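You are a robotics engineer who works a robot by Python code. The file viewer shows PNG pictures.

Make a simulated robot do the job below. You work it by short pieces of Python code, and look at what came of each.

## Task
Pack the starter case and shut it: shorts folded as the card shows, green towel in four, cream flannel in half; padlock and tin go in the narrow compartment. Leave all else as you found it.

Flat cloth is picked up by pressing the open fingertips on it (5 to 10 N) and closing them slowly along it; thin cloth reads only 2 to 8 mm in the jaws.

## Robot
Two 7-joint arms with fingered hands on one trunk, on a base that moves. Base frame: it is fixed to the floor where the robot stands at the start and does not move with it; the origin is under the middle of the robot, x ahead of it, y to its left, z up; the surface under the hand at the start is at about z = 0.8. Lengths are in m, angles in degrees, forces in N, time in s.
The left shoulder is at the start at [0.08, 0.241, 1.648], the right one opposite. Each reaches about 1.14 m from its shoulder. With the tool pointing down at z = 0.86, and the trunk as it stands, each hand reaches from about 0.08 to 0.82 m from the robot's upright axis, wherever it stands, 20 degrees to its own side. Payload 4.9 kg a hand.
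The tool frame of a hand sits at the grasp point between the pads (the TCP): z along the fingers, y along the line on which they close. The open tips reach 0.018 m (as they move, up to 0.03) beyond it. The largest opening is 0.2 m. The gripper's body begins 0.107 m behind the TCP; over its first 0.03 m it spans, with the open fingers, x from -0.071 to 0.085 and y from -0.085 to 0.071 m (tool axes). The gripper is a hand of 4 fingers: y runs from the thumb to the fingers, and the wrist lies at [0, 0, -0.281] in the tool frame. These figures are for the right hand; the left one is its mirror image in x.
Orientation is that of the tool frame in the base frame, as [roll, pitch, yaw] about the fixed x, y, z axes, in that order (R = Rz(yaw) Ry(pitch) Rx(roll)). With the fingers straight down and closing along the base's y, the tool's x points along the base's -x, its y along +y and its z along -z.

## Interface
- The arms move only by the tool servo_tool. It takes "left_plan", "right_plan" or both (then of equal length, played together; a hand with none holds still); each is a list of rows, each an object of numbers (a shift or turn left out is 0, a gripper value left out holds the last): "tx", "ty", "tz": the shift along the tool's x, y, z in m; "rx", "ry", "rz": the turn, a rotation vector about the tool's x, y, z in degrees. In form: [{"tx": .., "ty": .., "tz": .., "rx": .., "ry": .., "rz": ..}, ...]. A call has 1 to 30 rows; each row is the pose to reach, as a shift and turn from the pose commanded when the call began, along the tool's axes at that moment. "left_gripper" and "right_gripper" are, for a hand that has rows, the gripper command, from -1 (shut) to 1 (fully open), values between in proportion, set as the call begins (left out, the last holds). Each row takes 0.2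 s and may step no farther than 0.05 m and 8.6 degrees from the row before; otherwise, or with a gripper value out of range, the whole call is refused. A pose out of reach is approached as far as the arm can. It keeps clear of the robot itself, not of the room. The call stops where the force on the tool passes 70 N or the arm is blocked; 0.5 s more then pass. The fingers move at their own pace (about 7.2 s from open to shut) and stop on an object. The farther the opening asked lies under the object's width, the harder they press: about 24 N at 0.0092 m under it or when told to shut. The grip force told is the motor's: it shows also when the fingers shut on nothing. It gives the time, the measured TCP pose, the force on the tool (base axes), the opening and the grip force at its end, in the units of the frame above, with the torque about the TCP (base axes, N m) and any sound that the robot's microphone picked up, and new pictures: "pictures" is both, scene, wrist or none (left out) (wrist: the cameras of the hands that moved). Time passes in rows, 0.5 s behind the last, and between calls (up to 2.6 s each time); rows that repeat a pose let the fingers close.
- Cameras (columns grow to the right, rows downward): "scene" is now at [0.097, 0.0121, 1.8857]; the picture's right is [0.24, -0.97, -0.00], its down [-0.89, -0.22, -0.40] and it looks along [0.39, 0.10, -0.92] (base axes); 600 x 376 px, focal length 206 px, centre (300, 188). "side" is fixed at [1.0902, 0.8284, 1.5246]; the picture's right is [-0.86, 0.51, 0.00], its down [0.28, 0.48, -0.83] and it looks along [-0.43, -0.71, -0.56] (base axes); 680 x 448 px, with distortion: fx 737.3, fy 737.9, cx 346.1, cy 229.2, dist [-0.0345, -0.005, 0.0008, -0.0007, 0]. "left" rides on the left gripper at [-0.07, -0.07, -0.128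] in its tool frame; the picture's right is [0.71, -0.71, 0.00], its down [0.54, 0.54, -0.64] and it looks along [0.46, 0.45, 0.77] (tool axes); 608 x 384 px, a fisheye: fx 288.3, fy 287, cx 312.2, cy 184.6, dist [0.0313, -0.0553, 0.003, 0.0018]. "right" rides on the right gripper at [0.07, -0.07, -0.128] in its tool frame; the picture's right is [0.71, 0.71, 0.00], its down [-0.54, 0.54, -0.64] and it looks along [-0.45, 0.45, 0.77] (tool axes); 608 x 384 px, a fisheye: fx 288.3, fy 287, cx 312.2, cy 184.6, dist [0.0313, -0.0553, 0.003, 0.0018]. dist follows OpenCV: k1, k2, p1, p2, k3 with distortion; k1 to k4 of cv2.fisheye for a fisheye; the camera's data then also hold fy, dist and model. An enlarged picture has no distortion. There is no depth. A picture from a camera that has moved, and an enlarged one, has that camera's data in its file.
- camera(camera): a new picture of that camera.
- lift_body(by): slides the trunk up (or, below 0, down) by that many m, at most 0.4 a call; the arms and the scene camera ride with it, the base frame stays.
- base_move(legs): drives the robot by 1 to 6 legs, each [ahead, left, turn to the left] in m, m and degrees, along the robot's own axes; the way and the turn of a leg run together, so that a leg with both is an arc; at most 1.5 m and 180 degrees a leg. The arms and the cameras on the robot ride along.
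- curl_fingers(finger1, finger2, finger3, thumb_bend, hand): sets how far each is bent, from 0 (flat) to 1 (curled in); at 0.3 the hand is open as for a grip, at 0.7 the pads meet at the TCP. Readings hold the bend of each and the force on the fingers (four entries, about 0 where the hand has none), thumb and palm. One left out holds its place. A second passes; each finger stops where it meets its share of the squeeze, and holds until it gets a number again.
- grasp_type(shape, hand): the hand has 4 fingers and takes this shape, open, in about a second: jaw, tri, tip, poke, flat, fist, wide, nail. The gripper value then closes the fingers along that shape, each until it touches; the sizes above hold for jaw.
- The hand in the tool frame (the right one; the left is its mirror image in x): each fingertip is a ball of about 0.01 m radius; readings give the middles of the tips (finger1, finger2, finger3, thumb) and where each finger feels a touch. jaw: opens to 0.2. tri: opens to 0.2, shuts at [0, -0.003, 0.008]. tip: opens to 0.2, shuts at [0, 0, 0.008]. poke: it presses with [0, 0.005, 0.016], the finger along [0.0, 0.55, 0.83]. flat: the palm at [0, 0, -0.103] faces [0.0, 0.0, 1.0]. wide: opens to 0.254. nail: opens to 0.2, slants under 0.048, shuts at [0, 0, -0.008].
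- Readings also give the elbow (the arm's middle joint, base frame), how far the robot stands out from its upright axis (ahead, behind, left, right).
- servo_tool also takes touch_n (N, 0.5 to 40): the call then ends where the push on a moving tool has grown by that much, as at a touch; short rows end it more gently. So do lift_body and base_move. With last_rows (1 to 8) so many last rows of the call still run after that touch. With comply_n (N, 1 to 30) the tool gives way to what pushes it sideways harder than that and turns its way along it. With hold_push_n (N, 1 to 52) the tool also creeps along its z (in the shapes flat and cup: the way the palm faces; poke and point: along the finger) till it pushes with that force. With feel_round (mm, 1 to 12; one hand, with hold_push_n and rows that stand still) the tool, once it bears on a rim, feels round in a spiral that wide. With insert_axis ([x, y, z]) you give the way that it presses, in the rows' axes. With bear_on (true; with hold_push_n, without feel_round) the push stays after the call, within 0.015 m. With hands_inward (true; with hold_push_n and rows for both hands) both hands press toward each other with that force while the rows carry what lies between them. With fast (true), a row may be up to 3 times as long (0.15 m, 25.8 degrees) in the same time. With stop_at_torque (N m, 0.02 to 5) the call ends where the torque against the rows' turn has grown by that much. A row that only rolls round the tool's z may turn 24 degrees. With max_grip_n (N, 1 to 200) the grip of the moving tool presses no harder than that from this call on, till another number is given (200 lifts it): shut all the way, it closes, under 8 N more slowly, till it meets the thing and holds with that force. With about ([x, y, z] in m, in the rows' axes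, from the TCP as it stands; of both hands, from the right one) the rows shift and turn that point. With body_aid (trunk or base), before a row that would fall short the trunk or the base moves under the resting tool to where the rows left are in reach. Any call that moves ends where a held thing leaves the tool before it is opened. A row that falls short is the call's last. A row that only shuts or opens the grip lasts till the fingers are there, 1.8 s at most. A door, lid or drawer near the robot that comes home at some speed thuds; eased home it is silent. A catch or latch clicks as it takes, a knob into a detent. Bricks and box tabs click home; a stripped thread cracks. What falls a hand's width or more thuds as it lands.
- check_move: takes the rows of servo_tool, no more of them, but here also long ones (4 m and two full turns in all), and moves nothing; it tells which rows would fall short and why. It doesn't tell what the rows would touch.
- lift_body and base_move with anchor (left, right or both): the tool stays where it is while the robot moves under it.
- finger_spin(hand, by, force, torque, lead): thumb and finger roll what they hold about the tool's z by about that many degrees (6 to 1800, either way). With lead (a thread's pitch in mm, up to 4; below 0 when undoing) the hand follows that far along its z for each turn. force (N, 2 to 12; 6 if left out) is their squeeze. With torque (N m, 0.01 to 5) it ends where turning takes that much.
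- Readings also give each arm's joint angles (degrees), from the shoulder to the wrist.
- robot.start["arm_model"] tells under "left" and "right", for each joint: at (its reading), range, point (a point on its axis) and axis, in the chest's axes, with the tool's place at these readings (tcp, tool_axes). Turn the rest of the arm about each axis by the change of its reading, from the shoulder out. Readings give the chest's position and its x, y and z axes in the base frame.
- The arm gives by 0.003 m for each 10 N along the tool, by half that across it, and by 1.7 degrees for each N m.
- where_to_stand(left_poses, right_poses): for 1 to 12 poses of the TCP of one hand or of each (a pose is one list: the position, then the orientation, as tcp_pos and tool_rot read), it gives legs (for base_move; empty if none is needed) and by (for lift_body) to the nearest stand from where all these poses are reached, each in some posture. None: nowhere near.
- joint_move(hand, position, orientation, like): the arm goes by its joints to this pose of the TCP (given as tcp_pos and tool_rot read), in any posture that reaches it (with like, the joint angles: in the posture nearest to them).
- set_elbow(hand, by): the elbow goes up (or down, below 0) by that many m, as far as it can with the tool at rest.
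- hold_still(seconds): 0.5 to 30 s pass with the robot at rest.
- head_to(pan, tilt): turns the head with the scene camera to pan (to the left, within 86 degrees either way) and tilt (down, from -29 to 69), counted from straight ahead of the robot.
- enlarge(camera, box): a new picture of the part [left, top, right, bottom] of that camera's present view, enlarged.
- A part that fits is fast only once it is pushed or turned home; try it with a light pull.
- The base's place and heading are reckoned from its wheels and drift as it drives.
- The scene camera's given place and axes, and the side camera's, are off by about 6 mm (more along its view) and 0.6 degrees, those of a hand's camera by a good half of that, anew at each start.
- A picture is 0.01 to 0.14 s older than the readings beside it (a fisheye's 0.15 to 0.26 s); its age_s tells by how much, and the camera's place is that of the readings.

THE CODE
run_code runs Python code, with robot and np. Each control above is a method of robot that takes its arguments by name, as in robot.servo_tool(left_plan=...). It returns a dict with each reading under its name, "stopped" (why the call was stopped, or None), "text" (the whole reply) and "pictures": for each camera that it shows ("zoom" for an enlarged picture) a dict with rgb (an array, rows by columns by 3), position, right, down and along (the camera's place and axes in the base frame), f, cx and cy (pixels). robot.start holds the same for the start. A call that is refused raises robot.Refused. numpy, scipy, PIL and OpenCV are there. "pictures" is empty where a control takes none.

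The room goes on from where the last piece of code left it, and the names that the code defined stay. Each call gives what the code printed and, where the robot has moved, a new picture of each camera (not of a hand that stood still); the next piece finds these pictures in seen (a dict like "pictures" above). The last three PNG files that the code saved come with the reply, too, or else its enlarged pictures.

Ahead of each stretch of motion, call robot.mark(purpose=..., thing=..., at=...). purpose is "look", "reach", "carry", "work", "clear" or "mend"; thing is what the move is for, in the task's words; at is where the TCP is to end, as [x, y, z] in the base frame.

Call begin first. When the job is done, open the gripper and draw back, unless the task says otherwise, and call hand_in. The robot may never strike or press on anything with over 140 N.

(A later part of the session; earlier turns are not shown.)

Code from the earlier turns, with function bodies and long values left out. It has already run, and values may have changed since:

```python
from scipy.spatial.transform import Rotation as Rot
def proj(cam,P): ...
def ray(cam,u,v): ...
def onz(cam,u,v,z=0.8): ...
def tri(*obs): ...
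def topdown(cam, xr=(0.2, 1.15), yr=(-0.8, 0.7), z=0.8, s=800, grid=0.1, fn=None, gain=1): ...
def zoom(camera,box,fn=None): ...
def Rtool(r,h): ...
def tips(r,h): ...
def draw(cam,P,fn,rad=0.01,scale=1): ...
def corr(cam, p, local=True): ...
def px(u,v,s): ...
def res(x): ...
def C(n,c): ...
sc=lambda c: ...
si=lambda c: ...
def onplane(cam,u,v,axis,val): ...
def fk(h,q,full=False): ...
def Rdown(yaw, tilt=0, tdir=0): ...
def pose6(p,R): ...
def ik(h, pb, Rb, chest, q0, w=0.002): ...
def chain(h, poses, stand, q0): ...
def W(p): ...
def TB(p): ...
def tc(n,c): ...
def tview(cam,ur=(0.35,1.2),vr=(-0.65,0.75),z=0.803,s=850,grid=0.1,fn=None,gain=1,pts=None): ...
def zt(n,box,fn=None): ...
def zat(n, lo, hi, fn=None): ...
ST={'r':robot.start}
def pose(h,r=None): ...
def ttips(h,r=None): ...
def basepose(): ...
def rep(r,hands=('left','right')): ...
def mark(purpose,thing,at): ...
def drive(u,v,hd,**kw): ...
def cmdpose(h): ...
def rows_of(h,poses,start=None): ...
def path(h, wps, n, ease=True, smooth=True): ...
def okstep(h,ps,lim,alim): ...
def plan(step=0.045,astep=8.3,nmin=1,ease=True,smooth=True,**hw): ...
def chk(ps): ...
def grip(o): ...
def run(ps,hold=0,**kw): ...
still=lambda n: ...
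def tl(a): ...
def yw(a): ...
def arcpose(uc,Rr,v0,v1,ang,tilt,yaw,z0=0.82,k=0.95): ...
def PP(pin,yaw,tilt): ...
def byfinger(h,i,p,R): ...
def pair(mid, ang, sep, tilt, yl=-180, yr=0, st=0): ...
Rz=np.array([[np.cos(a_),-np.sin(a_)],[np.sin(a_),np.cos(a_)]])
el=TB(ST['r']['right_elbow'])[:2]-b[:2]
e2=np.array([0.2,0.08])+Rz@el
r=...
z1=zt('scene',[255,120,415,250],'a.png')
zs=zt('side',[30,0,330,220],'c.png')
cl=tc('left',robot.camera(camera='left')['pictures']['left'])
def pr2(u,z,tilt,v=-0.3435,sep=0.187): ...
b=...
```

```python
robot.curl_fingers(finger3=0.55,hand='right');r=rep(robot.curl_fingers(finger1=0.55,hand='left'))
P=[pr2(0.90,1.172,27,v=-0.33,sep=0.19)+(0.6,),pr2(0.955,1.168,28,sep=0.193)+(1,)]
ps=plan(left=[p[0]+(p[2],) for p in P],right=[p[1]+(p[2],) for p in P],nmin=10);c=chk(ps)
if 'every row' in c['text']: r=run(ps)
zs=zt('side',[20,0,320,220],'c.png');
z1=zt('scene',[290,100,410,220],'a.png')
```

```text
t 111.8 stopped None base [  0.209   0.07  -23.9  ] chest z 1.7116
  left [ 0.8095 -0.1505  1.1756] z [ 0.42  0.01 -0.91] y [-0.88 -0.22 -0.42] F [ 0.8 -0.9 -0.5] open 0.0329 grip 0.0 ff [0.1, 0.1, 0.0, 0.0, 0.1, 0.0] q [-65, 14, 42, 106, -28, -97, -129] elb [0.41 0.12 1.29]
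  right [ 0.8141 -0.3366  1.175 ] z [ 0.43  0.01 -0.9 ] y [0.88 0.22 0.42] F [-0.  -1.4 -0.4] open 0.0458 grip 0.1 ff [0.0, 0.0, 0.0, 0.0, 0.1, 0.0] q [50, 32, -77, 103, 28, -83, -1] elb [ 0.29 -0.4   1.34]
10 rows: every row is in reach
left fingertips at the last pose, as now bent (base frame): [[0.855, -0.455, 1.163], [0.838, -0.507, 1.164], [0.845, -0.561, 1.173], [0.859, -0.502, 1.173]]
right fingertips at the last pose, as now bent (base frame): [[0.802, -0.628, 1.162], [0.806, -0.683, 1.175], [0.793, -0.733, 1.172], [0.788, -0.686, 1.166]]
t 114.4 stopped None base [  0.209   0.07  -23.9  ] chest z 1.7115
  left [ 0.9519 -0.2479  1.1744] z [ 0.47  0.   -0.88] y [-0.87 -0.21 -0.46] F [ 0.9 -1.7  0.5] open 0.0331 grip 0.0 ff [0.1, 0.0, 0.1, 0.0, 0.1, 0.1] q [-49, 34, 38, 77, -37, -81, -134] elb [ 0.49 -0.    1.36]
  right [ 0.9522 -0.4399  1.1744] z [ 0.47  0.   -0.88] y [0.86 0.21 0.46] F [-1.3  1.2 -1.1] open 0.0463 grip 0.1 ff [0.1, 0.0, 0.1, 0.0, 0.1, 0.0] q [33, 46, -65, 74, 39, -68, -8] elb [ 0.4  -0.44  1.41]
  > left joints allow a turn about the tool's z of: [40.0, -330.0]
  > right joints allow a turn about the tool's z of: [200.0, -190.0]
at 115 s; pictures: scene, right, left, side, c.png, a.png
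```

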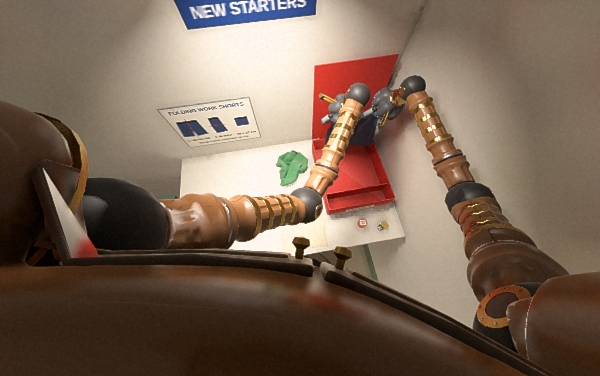

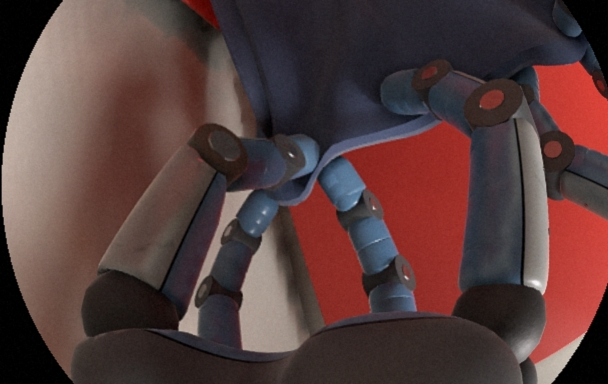

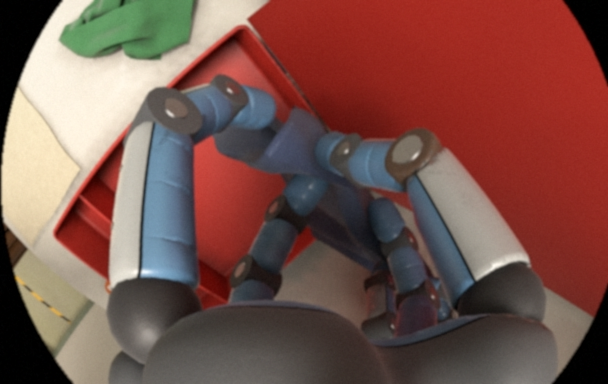

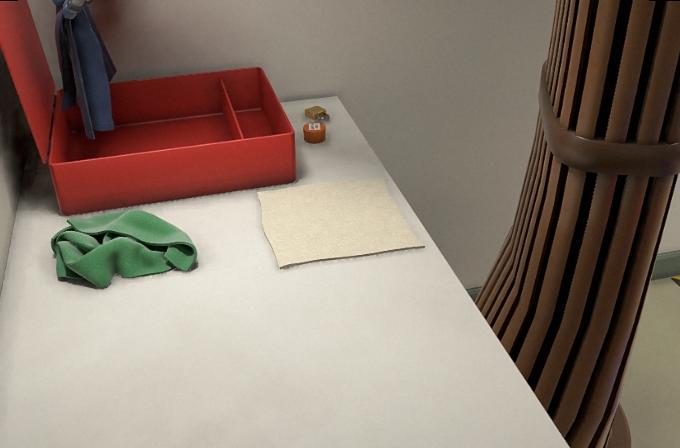

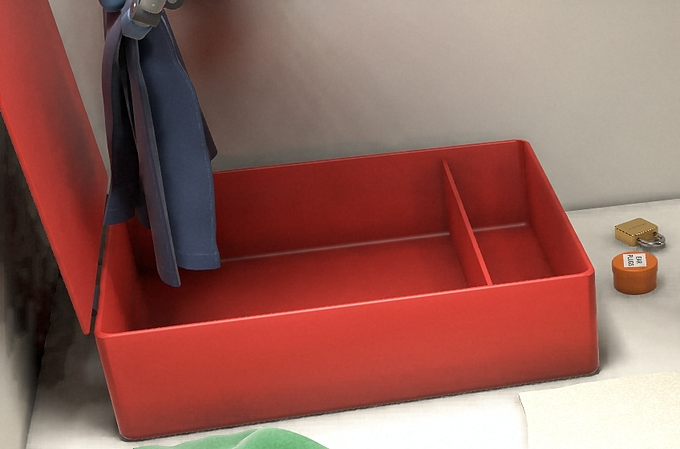

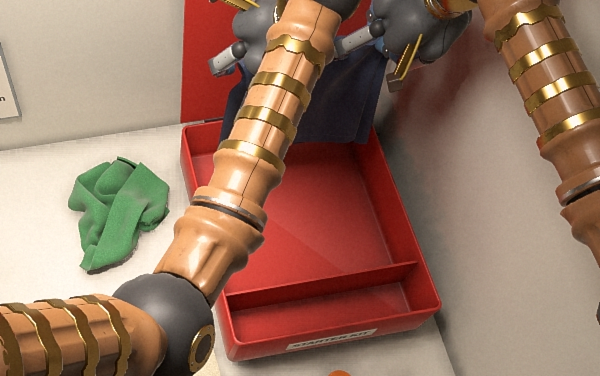

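```python
r=rep(robot.lift_body(by=-0.09))
P=[pr2(1.0,1.07,30,sep=0.193)+(0.6,),pr2(0.998,1.036,30,sep=0.193)+(1,)]
ps=plan(left=[p[0]+(p[2],) for p in P],right=[p[1]+(p[2],) for p in P],nmin=7);c=chk(ps)
if 'every row' in c['text']: r=run(ps)
zs=zt('side',[20,0,320,220],'c.png');
z1=zt('scene',[290,100,410,220],'a.png')
```

```text
t 119.0 stopped None base [  0.209   0.07  -23.9  ] chest z 1.6215
  left [ 0.9517 -0.2471  1.0849] z [ 0.47  0.   -0.88] y [-0.86 -0.21 -0.46] F [ 1.7 -2.5 -0.2] open 0.0331 grip 0.1 ff [0.0, 0.0, 0.0, 0.0, 0.0, 0.0] q [-50, 35, 40, 77, -37, -80, -135] elb [ 0.48 -0.    1.27]
  right [ 0.9521 -0.4399  1.0854] z [ 0.47  0.   -0.88] y [0.86 0.21 0.46] F [-0.4  1.4 -1.5] open 0.0466 grip 0.1 ff [0.0, 0.1, 0.0, 0.0, 0.0, 0.1] q [33, 46, -65, 74, 39, -68, -7] elb [ 0.4  -0.44  1.33]
7 rows: every row is in reach
left fingertips at the last pose, as now bent (base frame): [[0.896, -0.467, 1.03], [0.88, -0.519, 1.031], [0.886, -0.573, 1.041], [0.9, -0.514, 1.041]]
right fingertips at the last pose, as now bent (base frame): [[0.844, -0.639, 1.028], [0.846, -0.694, 1.042], [0.833, -0.746, 1.039], [0.828, -0.698, 1.033]]
t 121.0 stopped None base [  0.209   0.07  -23.9  ] chest z 1.6216
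  left [ 0.9943 -0.2473  1.0421] z [ 0.5   0.   -0.87] y [-0.85 -0.21 -0.49] F [ 1.2 -1.2  1.8] open 0.0331 grip 0.0 ff [0.0, 0.0, 0.0, 0.0, 0.0, 0.0] q [-44, 36, 37, 67, -38, -71, -132] elb [ 0.51 -0.    1.28]
  right [ 0.9937 -0.44    1.041 ] z [ 0.49 -0.   -0.87] y [0.85 0.21 0.48] F [ 0.1  1.7 -0.9] open 0.0466 grip 0.0 ff [0.0, 0.1, 0.1, 0.0, 0.1, 0.1] q [25, 48, -63, 60, 40, -58, -10] elb [ 0.44 -0.42  1.34]
  > left joints allow a turn about the tool's z of: [40.0, -320.0]
  > right joints allow a turn about the tool's z of: [200.0, -180.0]
at 121 s; pictures: scene, right, left, side, c.png, a.png
```

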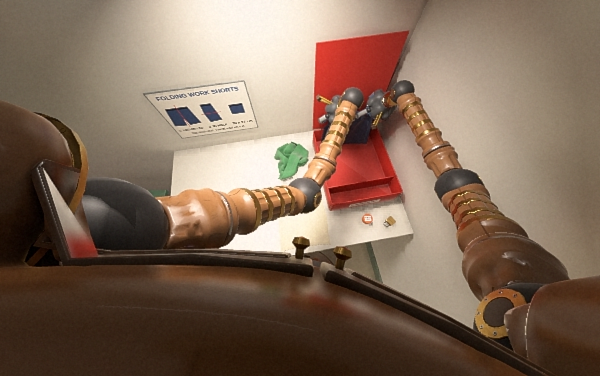

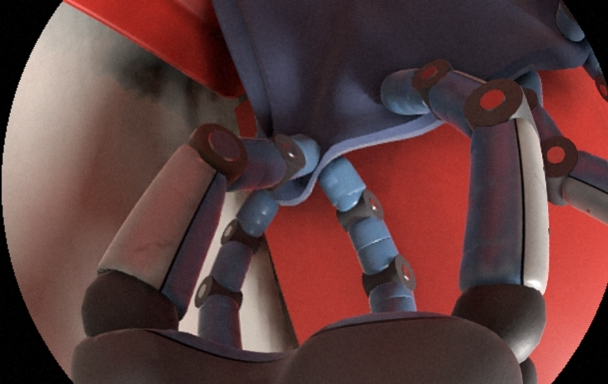

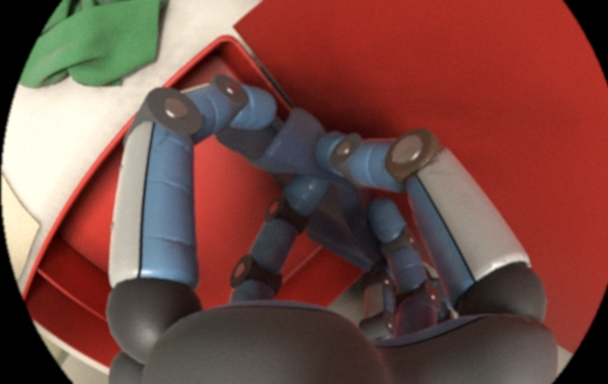

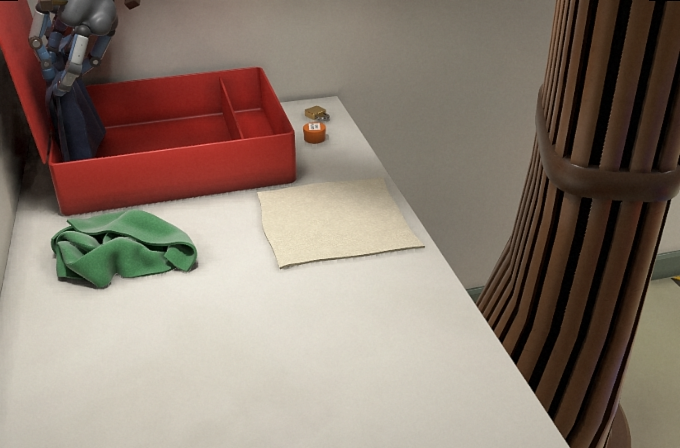

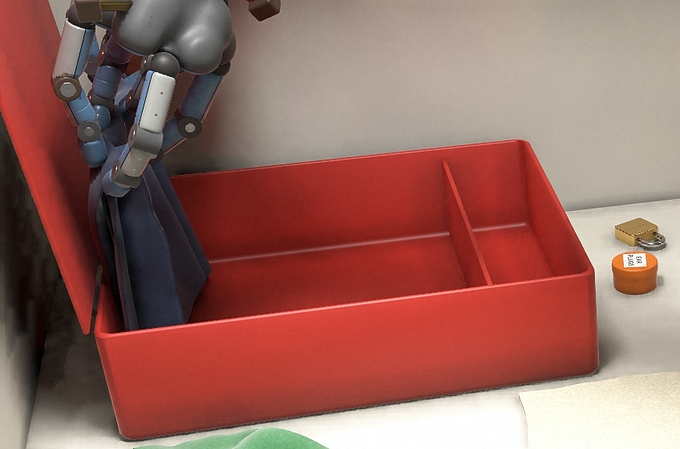

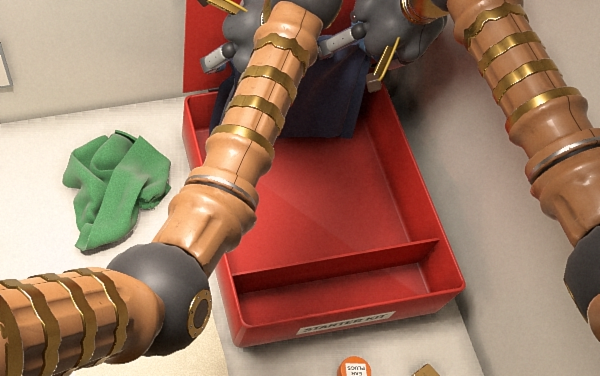

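```python
print(onz(z1,352,137,0.807),onz(z1,290,139,0.807),tri((z1,352,137),(zs,211,272)))
P=[pr2(0.93,1.028,28,sep=0.193)+(0.5,),pr2(0.865,1.005,25,sep=0.193)+(1,)]
ps=plan(left=[p[0]+(p[2],) for p in P],right=[p[1]+(p[2],) for p in P],nmin=8);c=chk(ps)
if 'every row' in c['text']: r=run(ps)
zs=zt('side',[20,0,320,220],'c.png');
z1=zt('scene',[290,100,410,220],'a.png')
```

```text
[ 0.95254628 -0.477467    0.807     ] [ 0.96978266 -0.35884668  0.807     ] (array([ 0.9499, -0.4755,  0.8107]), [0.0003, 0.0003])
8 rows: every row is in reach
left fingertips at the last pose, as now bent (base frame): [[0.768, -0.43, 1.0], [0.752, -0.481, 1.001], [0.758, -0.536, 1.009], [0.773, -0.476, 1.009]]
right fingertips at the last pose, as now bent (base frame): [[0.716, -0.602, 0.999], [0.72, -0.658, 1.011], [0.706, -0.709, 1.008], [0.701, -0.662, 1.003]]
t 124.1 stopped None base [  0.209   0.07  -23.9  ] chest z 1.6219
  left [ 0.8611 -0.2468  1.0113] z [ 0.42 -0.   -0.91] y [-0.89 -0.2  -0.41] F [ 2.1 -3.1 -0.3] open 0.0331 grip 0.2 ff [0.0, 0.0, 0.0, 0.1, 0.1, 0.1] q [-58, 26, 40, 80, -33, -81, -127] elb [0.44 0.04 1.23]
  right [ 0.8618 -0.4398  1.0112] z [ 0.43  0.   -0.9 ] y [0.88 0.21 0.42] F [1.  0.4 0. ] open 0.0466 grip 0.1 ff [0.0, 0.0, 0.1, 0.0, 0.1, 0.0] q [44, 37, -71, 82, 34, -69, -10] elb [ 0.32 -0.42  1.27]
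  > left joints allow a turn about the tool's z of: [50.0, -330.0]
  > right joints allow a turn about the tool's z of: [200.0, -220.0]
at 124 s; pictures: scene, right, left, side, c.png, a.png
```

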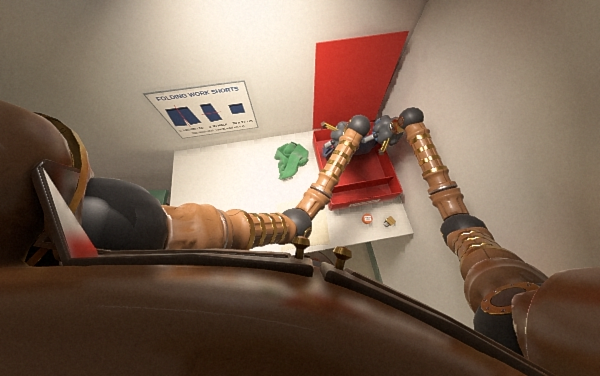

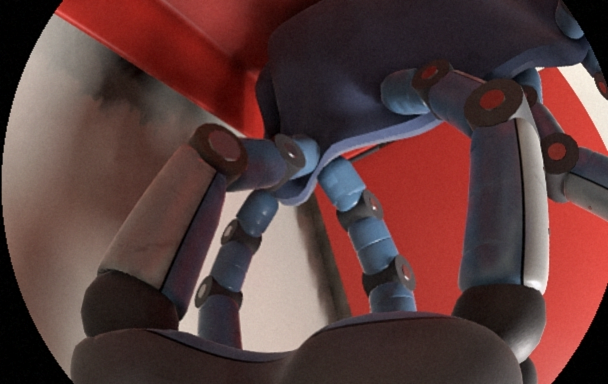

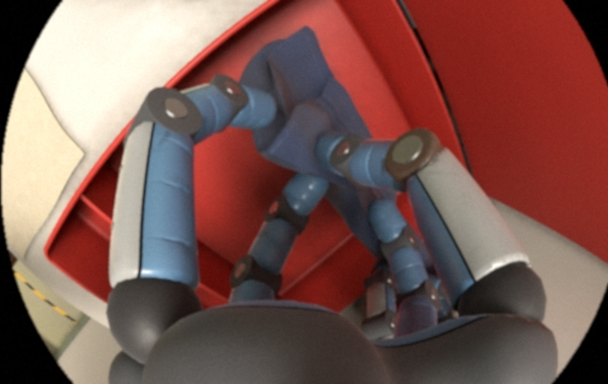

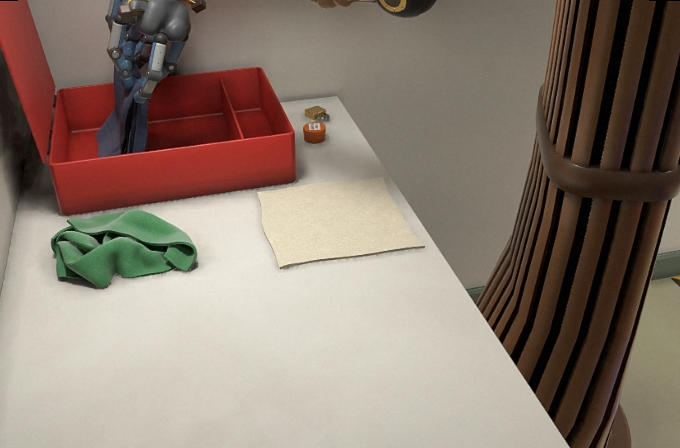

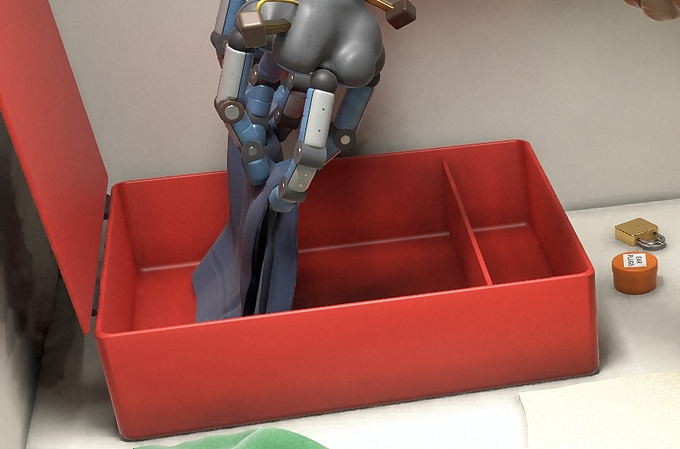

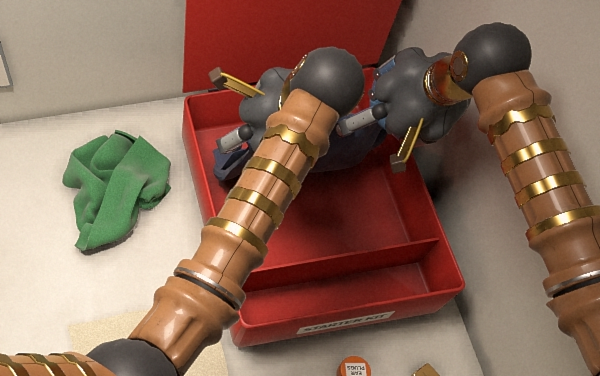

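```python
zl=zt('left',[170,0,430,220],'a.png')
z2=zt('scene',[320,125,385,180],'b.png')
zr=zt('right',[200,0,520,200],'c.png')
cl=tc('left',robot.camera(camera='left')['pictures']['left'])
print(onz(cl,306,26,0.815),onz(cl,240,72,0.81),onz(z1,222,182,0.807))
```

```text
[ 0.97336289 -0.20536339  0.815     ] [ 0.87869747 -0.20230333  0.81      ] [ 0.89995705 -0.20884074  0.807     ]
at 124 s; pictures: a.png, b.png, c.png
```

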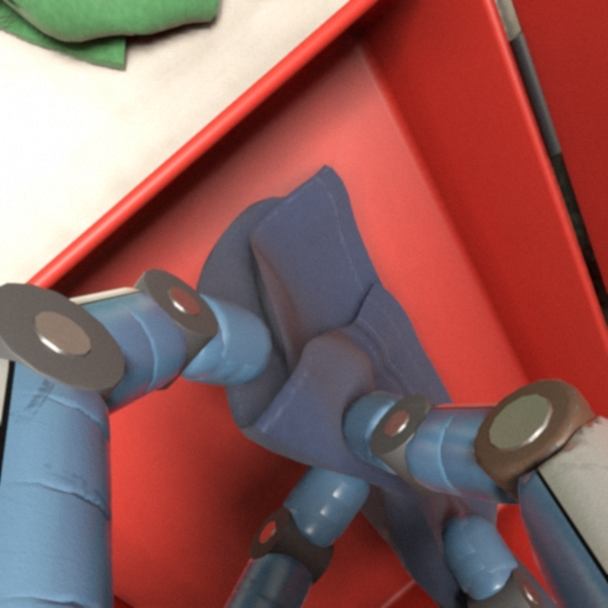

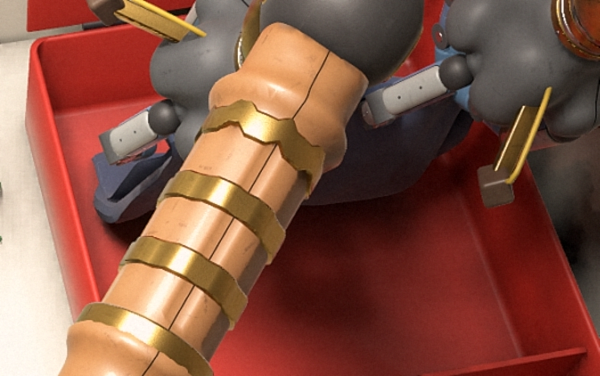

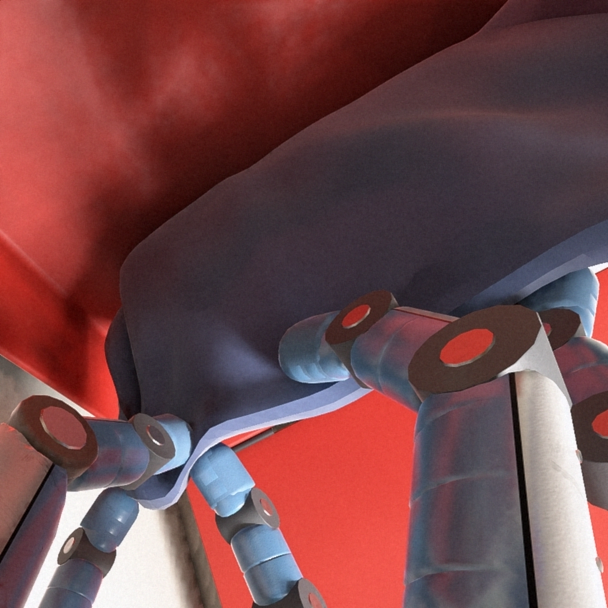

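```python
P=[pr2(0.815,0.955,18,sep=0.193,v=-0.341)+(0.42,),pr2(0.772,0.905,10,sep=0.193,v=-0.339)+(0.78,),pr2(0.755,0.877,5,sep=0.193,v=-0.3385)+(1,)]
ps=plan(left=[p[0]+(p[2],) for p in P],right=[p[1]+(p[2],) for p in P],nmin=12);c=chk(ps)
if 'every row' in c['text']: r=run(ps)
zs=zt('side',[20,0,320,220],'c.png');
z1=zt('scene',[300,110,410,210],'a.png')
```

```text
12 rows: every row is in reach
left fingertips at the last pose, as now bent (base frame): [[0.663, -0.394, 0.875], [0.647, -0.446, 0.877], [0.656, -0.502, 0.877], [0.67, -0.442, 0.878]]
right fingertips at the last pose, as now bent (base frame): [[0.609, -0.567, 0.875], [0.617, -0.624, 0.88], [0.602, -0.675, 0.877], [0.597, -0.627, 0.878]]
t 127.2 stopped None base [  0.209   0.07  -23.9  ] chest z 1.6218
  left [ 0.7549 -0.2424  0.885 ] z [ 0.08  0.   -1.  ] y [-0.97 -0.21 -0.08] F [ 1.1 -3.9  1.3] open 0.0326 grip 0.6 ff [1.4, 0.0, 0.0, 0.1, 0.0, 0.1] q [-59, 25, 45, 68, -21, -83, -125] elb [0.43 0.05 1.23]
  right [ 0.7548 -0.4351  0.8844] z [ 0.09 -0.01 -1.  ] y [0.98 0.2  0.08] F [1.2 2.6 0.2] open 0.0463 grip 0.8 ff [0.0, 0.0, 2.1, 0.1, 0.0, 0.0] q [43, 35, -76, 70, 33, -77, -12] elb [ 0.32 -0.41  1.26]
  > left joints allow a turn about the tool's z of: [50.0, -320.0]
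  > right joints allow a turn about the tool's z of: [200.0, -180.0]
at 127 s; pictures: scene, right, left, side, c.png, a.png
```

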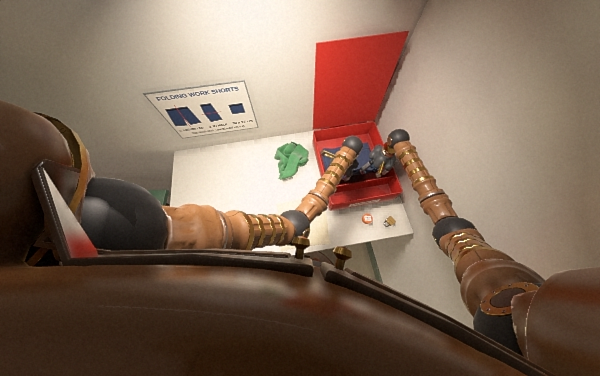

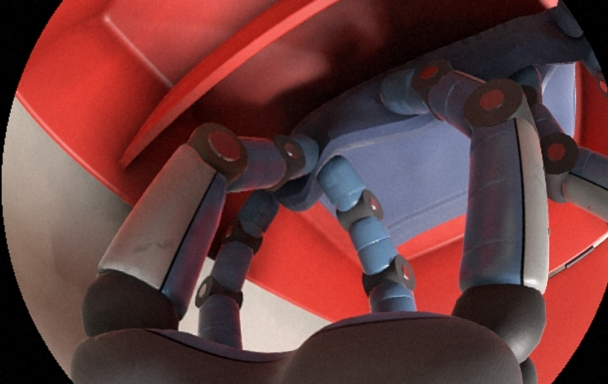

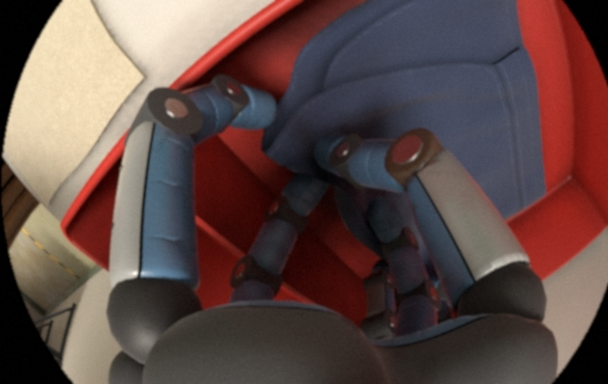

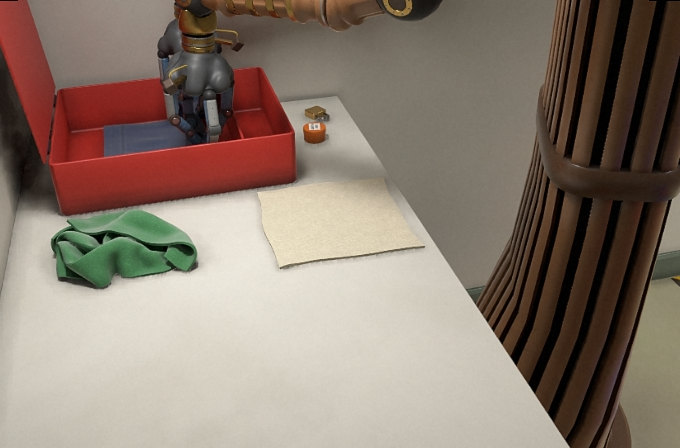

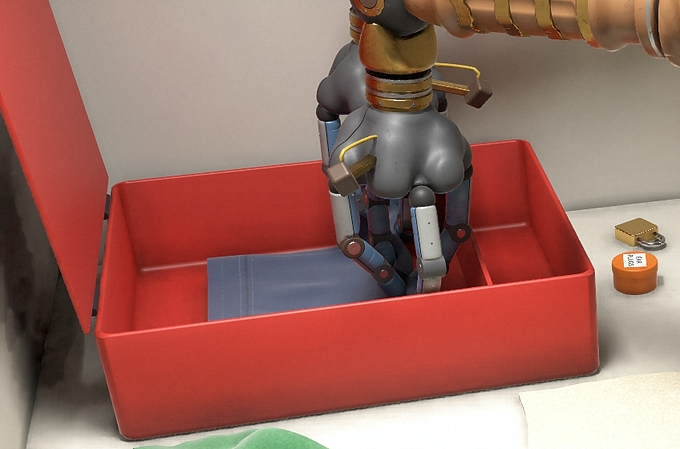

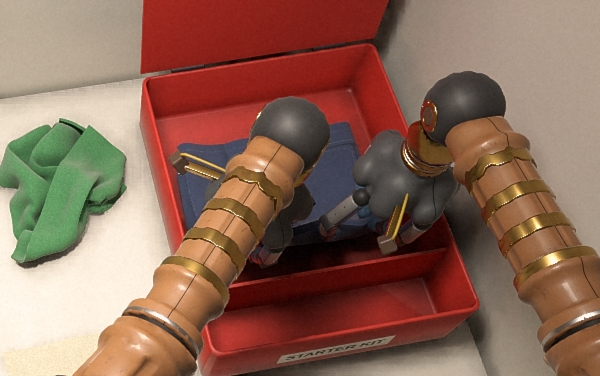

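```python
mark('clear','shorts',[0.75,-0.42,0.98])
robot.curl_fingers(finger2=0.62,thumb_bend=0.62,hand='right');r=rep(robot.curl_fingers(finger2=0.62,thumb_bend=0.62,hand='left'))
for h in ('left','right'): print(r[h+'_fingertips'],r[h+'_bend'])
zs=zt('side',[20,0,320,220],'c.png');
z1=zt('scene',[300,110,410,210],'a.png')
```

```text
t 129.8 stopped None base [  0.209   0.07  -23.9  ] chest z 1.6217
  left [ 0.7545 -0.2427  0.8842] z [ 0.08  0.   -1.  ] y [-0.97 -0.21 -0.08] F [ 1.4 -4.7  0.7] open 0.0408 grip 1.8 ff [3.9, 0.1, 0.1, 0.0, 0.0, 0.0] q [-59, 26, 44, 68, -21, -83, -125] elb [0.43 0.05 1.23]
  right [ 0.7544 -0.4352  0.8846] z [ 0.09 -0.01 -1.  ] y [0.98 0.21 0.08] F [-0.4  3.7  1.1] open 0.0521 grip 2.3 ff [0.1, 0.1, 4.6, 0.1, 0.0, 0.0] q [43, 35, -76, 70, 33, -77, -12] elb [ 0.32 -0.41  1.26]
[[-0.0471, 0.0003, 0.0068], [-0.0003, 0.029, 0.009], [0.0604, 0.0002, 0.0081], [-0.0007, -0.0303, 0.0071]] [0.55, 0.62, 0.5, 0.62]
[[0.0598, 0.0001, 0.0079], [-0.0001, 0.0285, 0.0081], [-0.0465, 0.0006, 0.0066], [0.0002, -0.0283, 0.0086]] [0.5, 0.62, 0.56, 0.62]
at 130 s; pictures: scene, right, left, side, c.png, a.png
```

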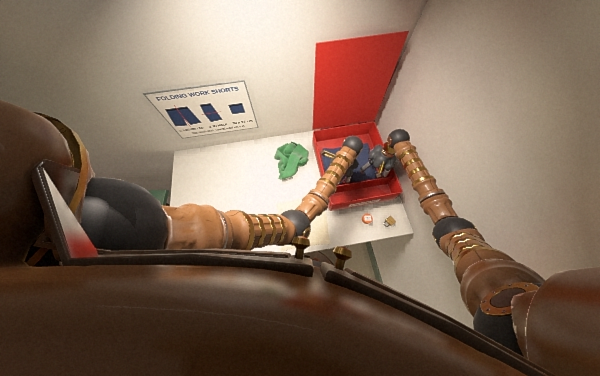

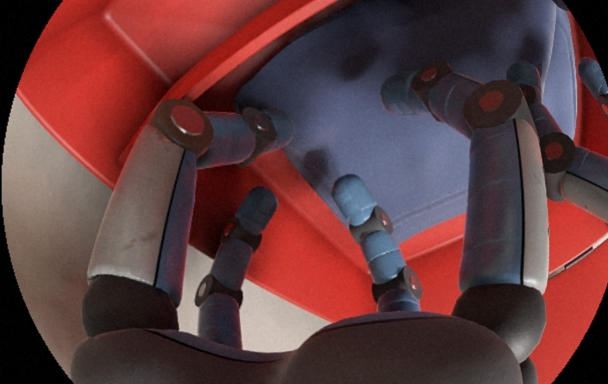

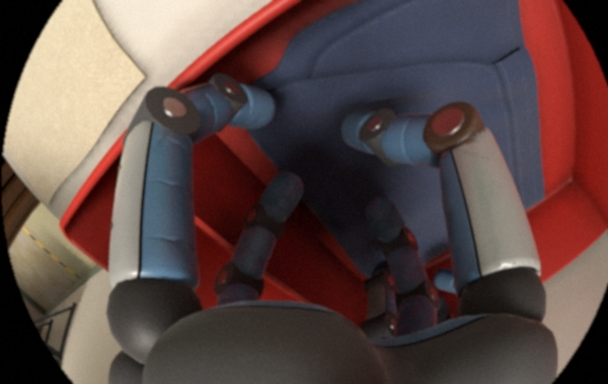

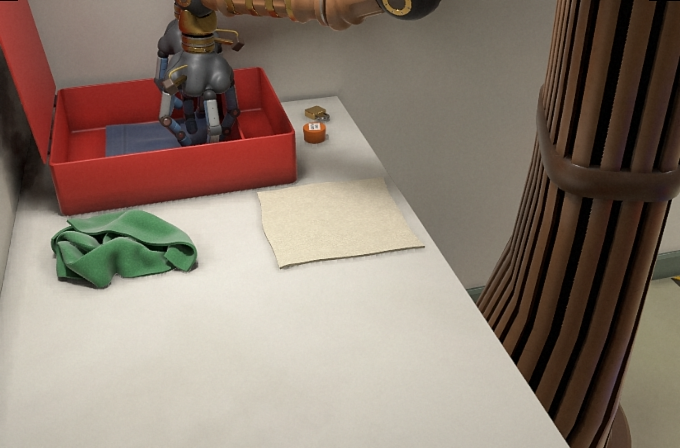

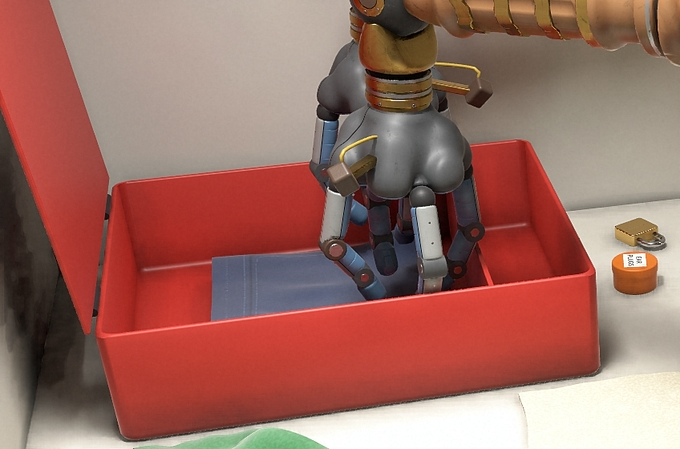

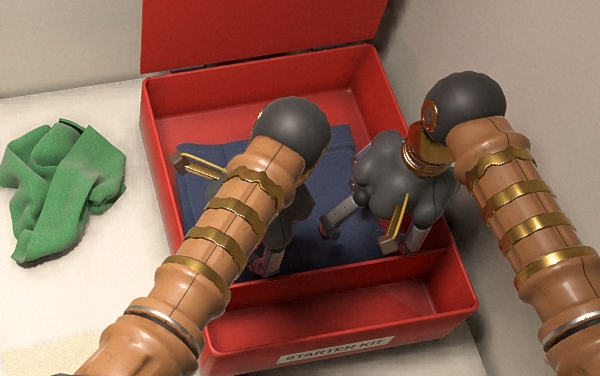

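```python
pl,Rl=pose('left');pr,Rr_=pose('right')
ps=plan(step=0.035,left=[(pl+[0.003,0,0.04],None),(pl+[0.003,0.02,0.10],None)],right=[(pr+[0.003,0.002,0.04],None),(pr+[0.003,0.02,0.10],None)])
r=run(ps)
zs=zt('side',[35,190,215,305],'a.png')
ztw=zt('scene',[265,135,320,190],'b.png')
z1=zt('scene',[300,110,410,210],'c.png')
```

```text
t 131.8 stopped None base [  0.209   0.07  -23.9  ] chest z 1.6218
  left [ 0.7581 -0.2218  0.9843] z [ 0.08  0.   -1.  ] y [-0.97 -0.21 -0.08] F [0.3 0.7 0.1] open 0.0403 grip 0.1 ff [0.0, 0.0, 0.0, 0.1, 0.0, 0.0] q [-62, 24, 45, 85, -20, -98, -128] elb [0.42 0.06 1.22]
  right [ 0.7575 -0.416   0.9837] z [ 0.09  0.   -1.  ] y [0.97 0.21 0.09] F [ 0.2 -1.3  0.1] open 0.0521 grip 0.0 ff [0.1, 0.0, 0.0, 0.0, 0.1, 0.0] q [46, 36, -76, 85, 35, -89, -7] elb [ 0.31 -0.42  1.27]
  > left joints allow a turn about the tool's z of: [50.0, -340.0]
  > right joints allow a turn about the tool's z of: [200.0, -190.0]
at 132 s; pictures: scene, right, left, side, a.png, b.png, c.png
```

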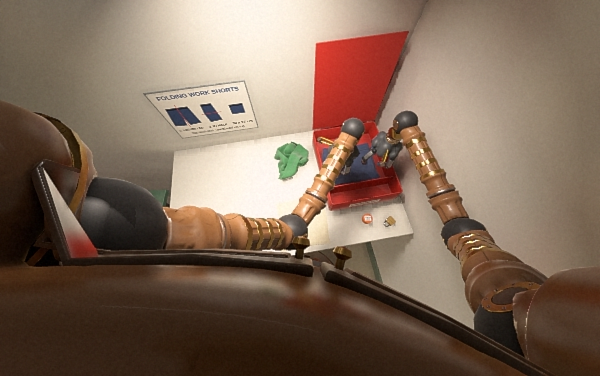

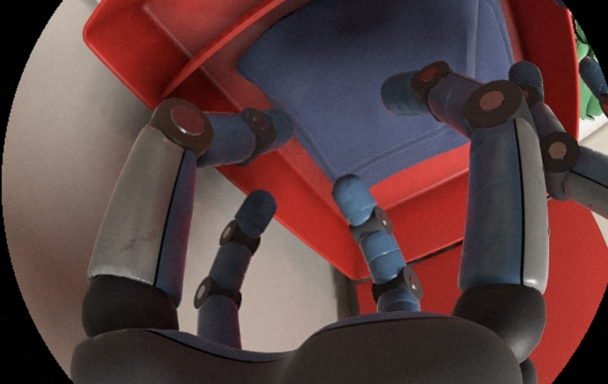

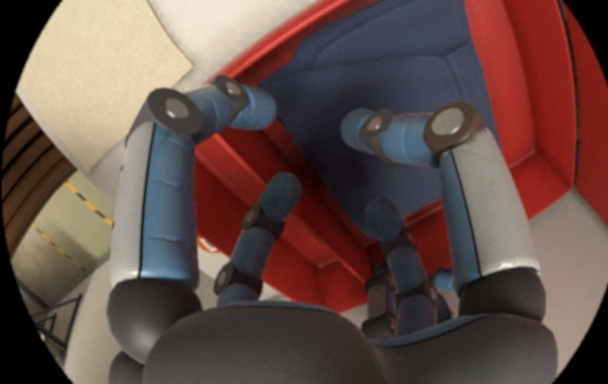

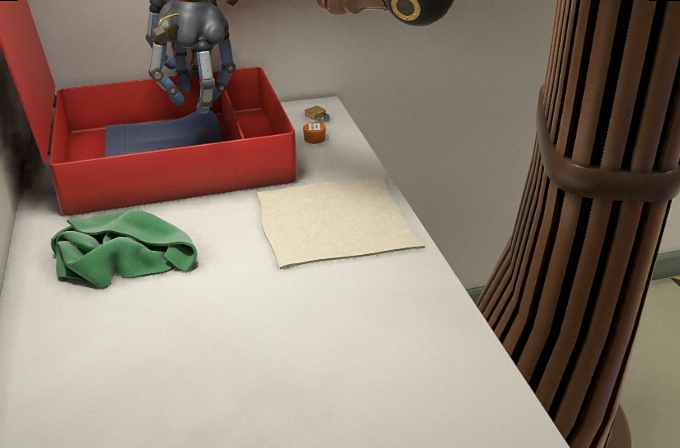

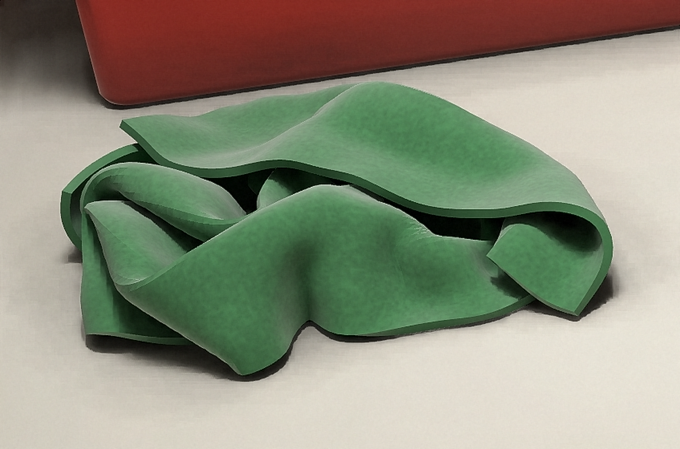

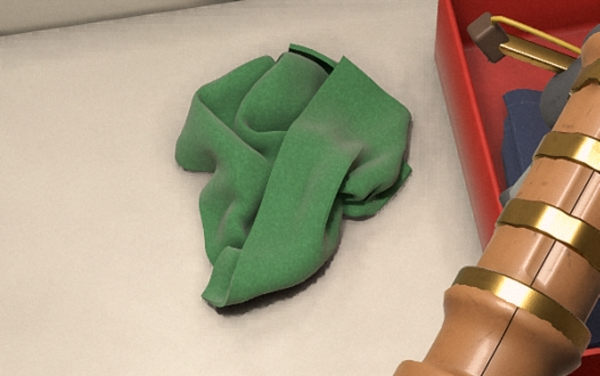

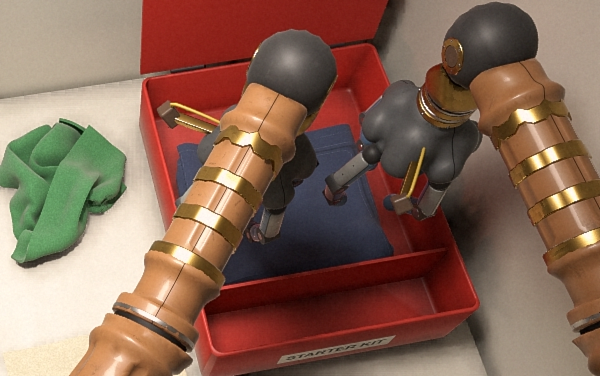

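```python
zsA=zt('side',[55,205,135,260],'a.png')
zsB=zt('side',[140,225,210,280],'b.png')
zcc=zt('scene',[273,140,311,183],'c.png')
print('A',tri((zs,122,123),(ztw,343,57)))
print('B',tri((zs,578,317),(ztw,203,296)),'B2',tri((zs,490,256),(ztw,225,247)))
# edge curve: side polyline against scene polyline
se=[(122,123),(140,143),(160,160),(200,168),(240,168),(280,162),(320,168),(360,181),(400,198),(440,211),(490,212),(540,204),(580,208),(603,225),(609,255),(597,285),(578,317)]
ce=np.array([(343,57),(322,86),(300,115),(284,138),(268,178),(256,215),(243,250),(232,280),(226,303),(215,304),(203,296)],float)
cc=np.concatenate([np.linspace(ce[i],ce[i+1],20) for i in range(len(ce)-1)])
E=[]
for s in se:
    rs=[tri((zs,*s),(ztw,*c)) for c in cc];k=int(np.argmin([x[1][0] for x in rs]));E.append(rs[k][0]);print(s,cc[k].round(),rs[k])
print(np.linalg.norm(np.diff(np.array(E),axis=0),axis=1).sum())
```

```text
A (array([ 1.008 , -0.0711,  0.8384]), [0.0, 0.0])
B (array([0.8203, 0.081 , 0.7994]), [0.0023, 0.0023]) B2 (array([0.8525, 0.0558, 0.8205]), [0.0009, 0.0009])
(122, 123) [343.  57.] (array([ 1.008 , -0.0711,  0.8384]), [0.0, 0.0])
(140, 143) [334.  69.] (array([ 1.0012, -0.062 ,  0.832 ]), [0.0002, 0.0002])
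(160, 160) [324.  83.] (array([ 0.9925, -0.0517,  0.8274]), [0.0002, 0.0002])
(200, 168) [310. 101.] (array([ 0.9745, -0.0366,  0.8295]), [0.0001, 0.0001])
(240, 168) [297. 119.] (array([ 0.9558, -0.0226,  0.8351]), [0.0001, 0.0001])
(280, 162) [286. 136.] (array([ 0.9366, -0.0098,  0.8429]), [0.0002, 0.0002])
(320, 168) [277. 155.] (array([9.194e-01, 1.000e-04, 8.429e-01]), [0.0002, 0.0002])
(360, 181) [269. 176.] (array([0.9029, 0.01  , 0.8393]), [0.0002, 0.0002])
(400, 198) [262. 197.] (array([0.887 , 0.0188, 0.8331]), [0.0, 0.0])
(440, 211) [255. 219.] (array([0.8707, 0.0275, 0.8289]), [0.0001, 0.0001])
(490, 212) [246. 243.] (array([0.849 , 0.038 , 0.8311]), [0.0001, 0.0001])
(540, 204) [238. 264.] (array([0.8271, 0.0473, 0.8375]), [0.0, 0.0])
(580, 208) [231. 284.] (array([0.8106, 0.0552, 0.8377]), [0.0002, 0.0002])
(603, 225) [227. 298.] (array([0.8019, 0.0602, 0.8303]), [0.0002, 0.0002])
(609, 255) [216. 304.] (array([0.802 , 0.0707, 0.8215]), [0.0009, 0.0009])
(597, 285) [216. 304.] (array([0.809 , 0.0711, 0.807 ]), [0.0009, 0.0009])
(578, 317) [219. 304.] (array([0.8183, 0.0685, 0.789 ]), [0.0, 0.0])
0.30666550861590347
at 132 s; pictures: a.png, b.png, c.png
```

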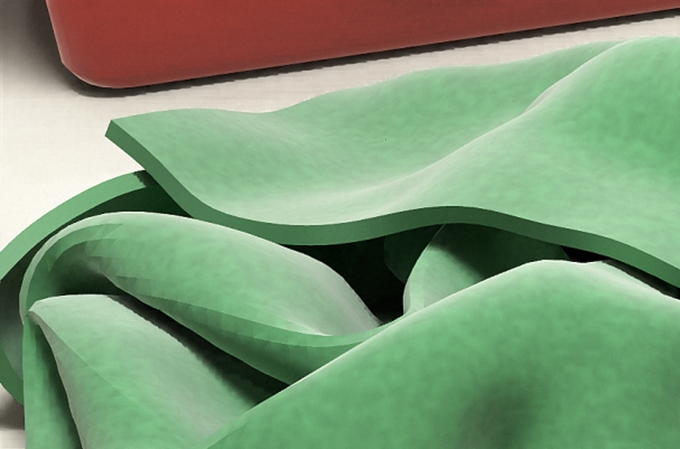

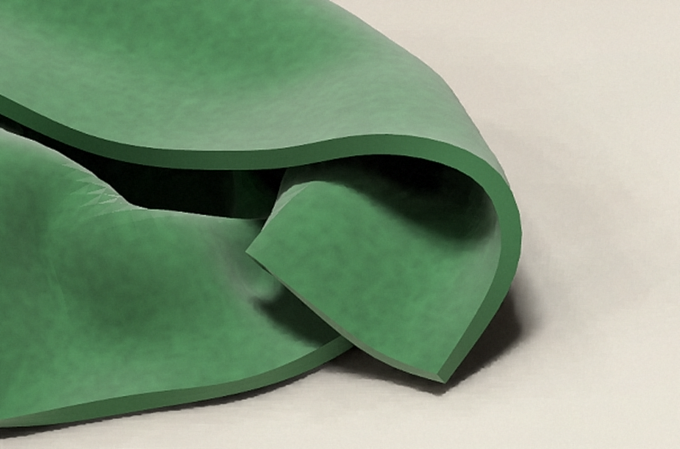

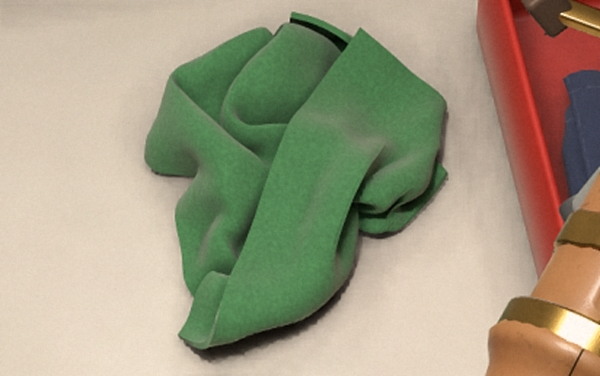

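```python
def match(cA,ptsA,cB,poly):
    poly=np.array(poly,float);cc=np.concatenate([np.linspace(poly[i],poly[i+1],25) for i in range(len(poly)-1)]);out=[]
    for s in ptsA:
        rs=[tri((cA,*s),(cB,*c)) for c in cc];k=int(np.argmin([x[1][0] for x in rs]));out.append(rs[k][0]);print(s,cc[k].round(),rs[k])
    return np.array(out)
print('long edge at A');LA=match(zsA,[(112,121),(160,112),(200,110),(250,112),(300,93),(340,82)],zcc,[(359,28),(390,60),(420,80),(445,99),(448,130)])
print('fold under short edge');match(zsA,[(60,232),(130,213),(200,220)],zcc,[(283,28),(300,25),(325,35),(342,52)]);
print('arch');match(zsA,[(40,222),(90,188),(140,172)],zcc,[(291,13),(310,16),(335,28),(352,40)]);
print('B edges');match(zsB,[(440,378),(350,340),(300,300),(248,253)],zcc,[(179,337),(190,305),(205,275),(215,271)]);
match(zsB,[(440,378),(480,320),(508,260),(505,200),(460,160),(400,143)],zcc,[(179,337),(195,347),(208,346),(214,325),(230,275)]);
```

```text
long edge at A
(112, 121) [359.  28.] (array([ 1.0076, -0.0708,  0.8401]), [0.0002, 0.0002])
(160, 112) [372.  41.] (array([ 0.9986, -0.078 ,  0.8362]), [0.0001, 0.0001])
(200, 110) [382.  52.] (array([ 0.9915, -0.0838,  0.8321]), [0.0, 0.0])
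(250, 112) [401.  68.] (array([ 0.9831, -0.0953,  0.823 ]), [0.0001, 0.0001])
(300, 93) [419.  79.] (array([ 0.9735, -0.1056,  0.8201]), [0.0001, 0.0001])
(340, 82) [432.  90.] (array([ 0.9658, -0.1137,  0.8168]), [0.0001, 0.0001])
fold under short edge
(60, 232) [287.  27.] (array([ 1.0148, -0.0227,  0.8437]), [0.0, 0.0])
(130, 213) [336.  46.] (array([ 1.0058, -0.0541,  0.8268]), [0.0, 0.0])
(200, 220) [342.  52.] (array([ 0.9963, -0.0565,  0.8244]), [0.0046, 0.0046])
arch
(40, 222) [325.  23.] (array([ 1.0228, -0.0495,  0.8305]), [0.0, 0.0])
(90, 188) [340.  32.] (array([ 1.0131, -0.0585,  0.8317]), [0.0001, 0.0001])
(140, 172) [352.  40.] (array([ 1.0044, -0.0652,  0.8306]), [0.0011, 0.0011])
B edges
(440, 378) [179. 337.] (array([0.8198, 0.0816, 0.8009]), [0.0008, 0.0008])
(350, 340) [188. 310.] (array([0.8356, 0.0727, 0.8068]), [0.0001, 0.0001])
(300, 300) [196. 292.] (array([0.8441, 0.0655, 0.8134]), [0.0, 0.0])
(248, 253) [208. 274.] (array([0.8528, 0.0558, 0.82  ]), [0.0, 0.0])
(440, 378) [184. 340.] (array([0.8192, 0.0788, 0.7984]), [0.0, 0.0])
(480, 320) [194. 346.] (array([0.8096, 0.0727, 0.8067]), [0.0, 0.0])
(508, 260) [195. 347.] (array([0.8026, 0.0716, 0.8195]), [0.0001, 0.0001])
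(505, 200) [180. 337.] (array([0.8015, 0.0795, 0.8393]), [0.0, 0.0])
(460, 160) [214. 325.] (array([0.8085, 0.0571, 0.8353]), [0.0003, 0.0003])
(400, 143) [221. 304.] (array([0.8202, 0.051 , 0.8379]), [0.0003, 0.0003])
at 132 s; pictures: none, as the robot has not moved
```

```python
mark('reach','green towel',[0.966,-0.071,0.84])
r=drive(0.205,0.2,0)
pl,Rl=pose('left')
LW=[([0.78,0.235,0.985],Rdown(-200,3,0),0.25),([0.76,0.24,0.975],Rdown(-140,4,-90),0.62),([0.755,0.225,0.965],Rdown(-76,8,-76),1)]
RW=[([0.92,-0.035,0.975],Rdown(-45,4,0),0.4),([0.95,-0.055,0.965],Rdown(-35,4,-60),0.7),([0.964,-0.066,0.96],Rdown(-30,4,-120),1)]
ps=plan(left=LW,right=RW,ease=False);c=chk(ps)
```

```text
t 133.7 stopped None base [0.203 0.203 0.5  ] chest z 1.6218
  left [0.8261 0.1559 0.9841] z [ 0.07  0.04 -1.  ] y [-0.8  -0.59 -0.08] F [ 1.2  1.5 -0.2] open 0.0403 grip 0.0 ff [0.1, 0.1, 0.0, 0.1, 0.1, 0.0] q [-62, 24, 45, 85, -20, -98, -128] elb [0.41 0.27 1.23]
  right [ 0.9056 -0.0216  0.9834] z [ 0.08  0.04 -1.  ] y [0.81 0.59 0.09] F [ 1.1 -0.5  1.2] open 0.0521 grip 0.0 ff [0.0, 0.0, 0.0, 0.1, 0.0, 0.0] q [46, 36, -75, 85, 35, -89, -7] elb [ 0.51 -0.21  1.27]
21 rows: every row is in reach
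left fingertips at the last pose, as now bent (base frame): [[0.786, -0.037, 0.964], [0.818, 0.009, 0.957], [0.79, 0.069, 0.948], [0.758, 0.011, 0.957]]
right fingertips at the last pose, as now bent (base frame): [[0.867, -0.284, 0.953], [0.93, -0.308, 0.951], [0.942, -0.362, 0.953], [0.888, -0.348, 0.955]]
at 134 s; pictures: scene, right, left, side
```

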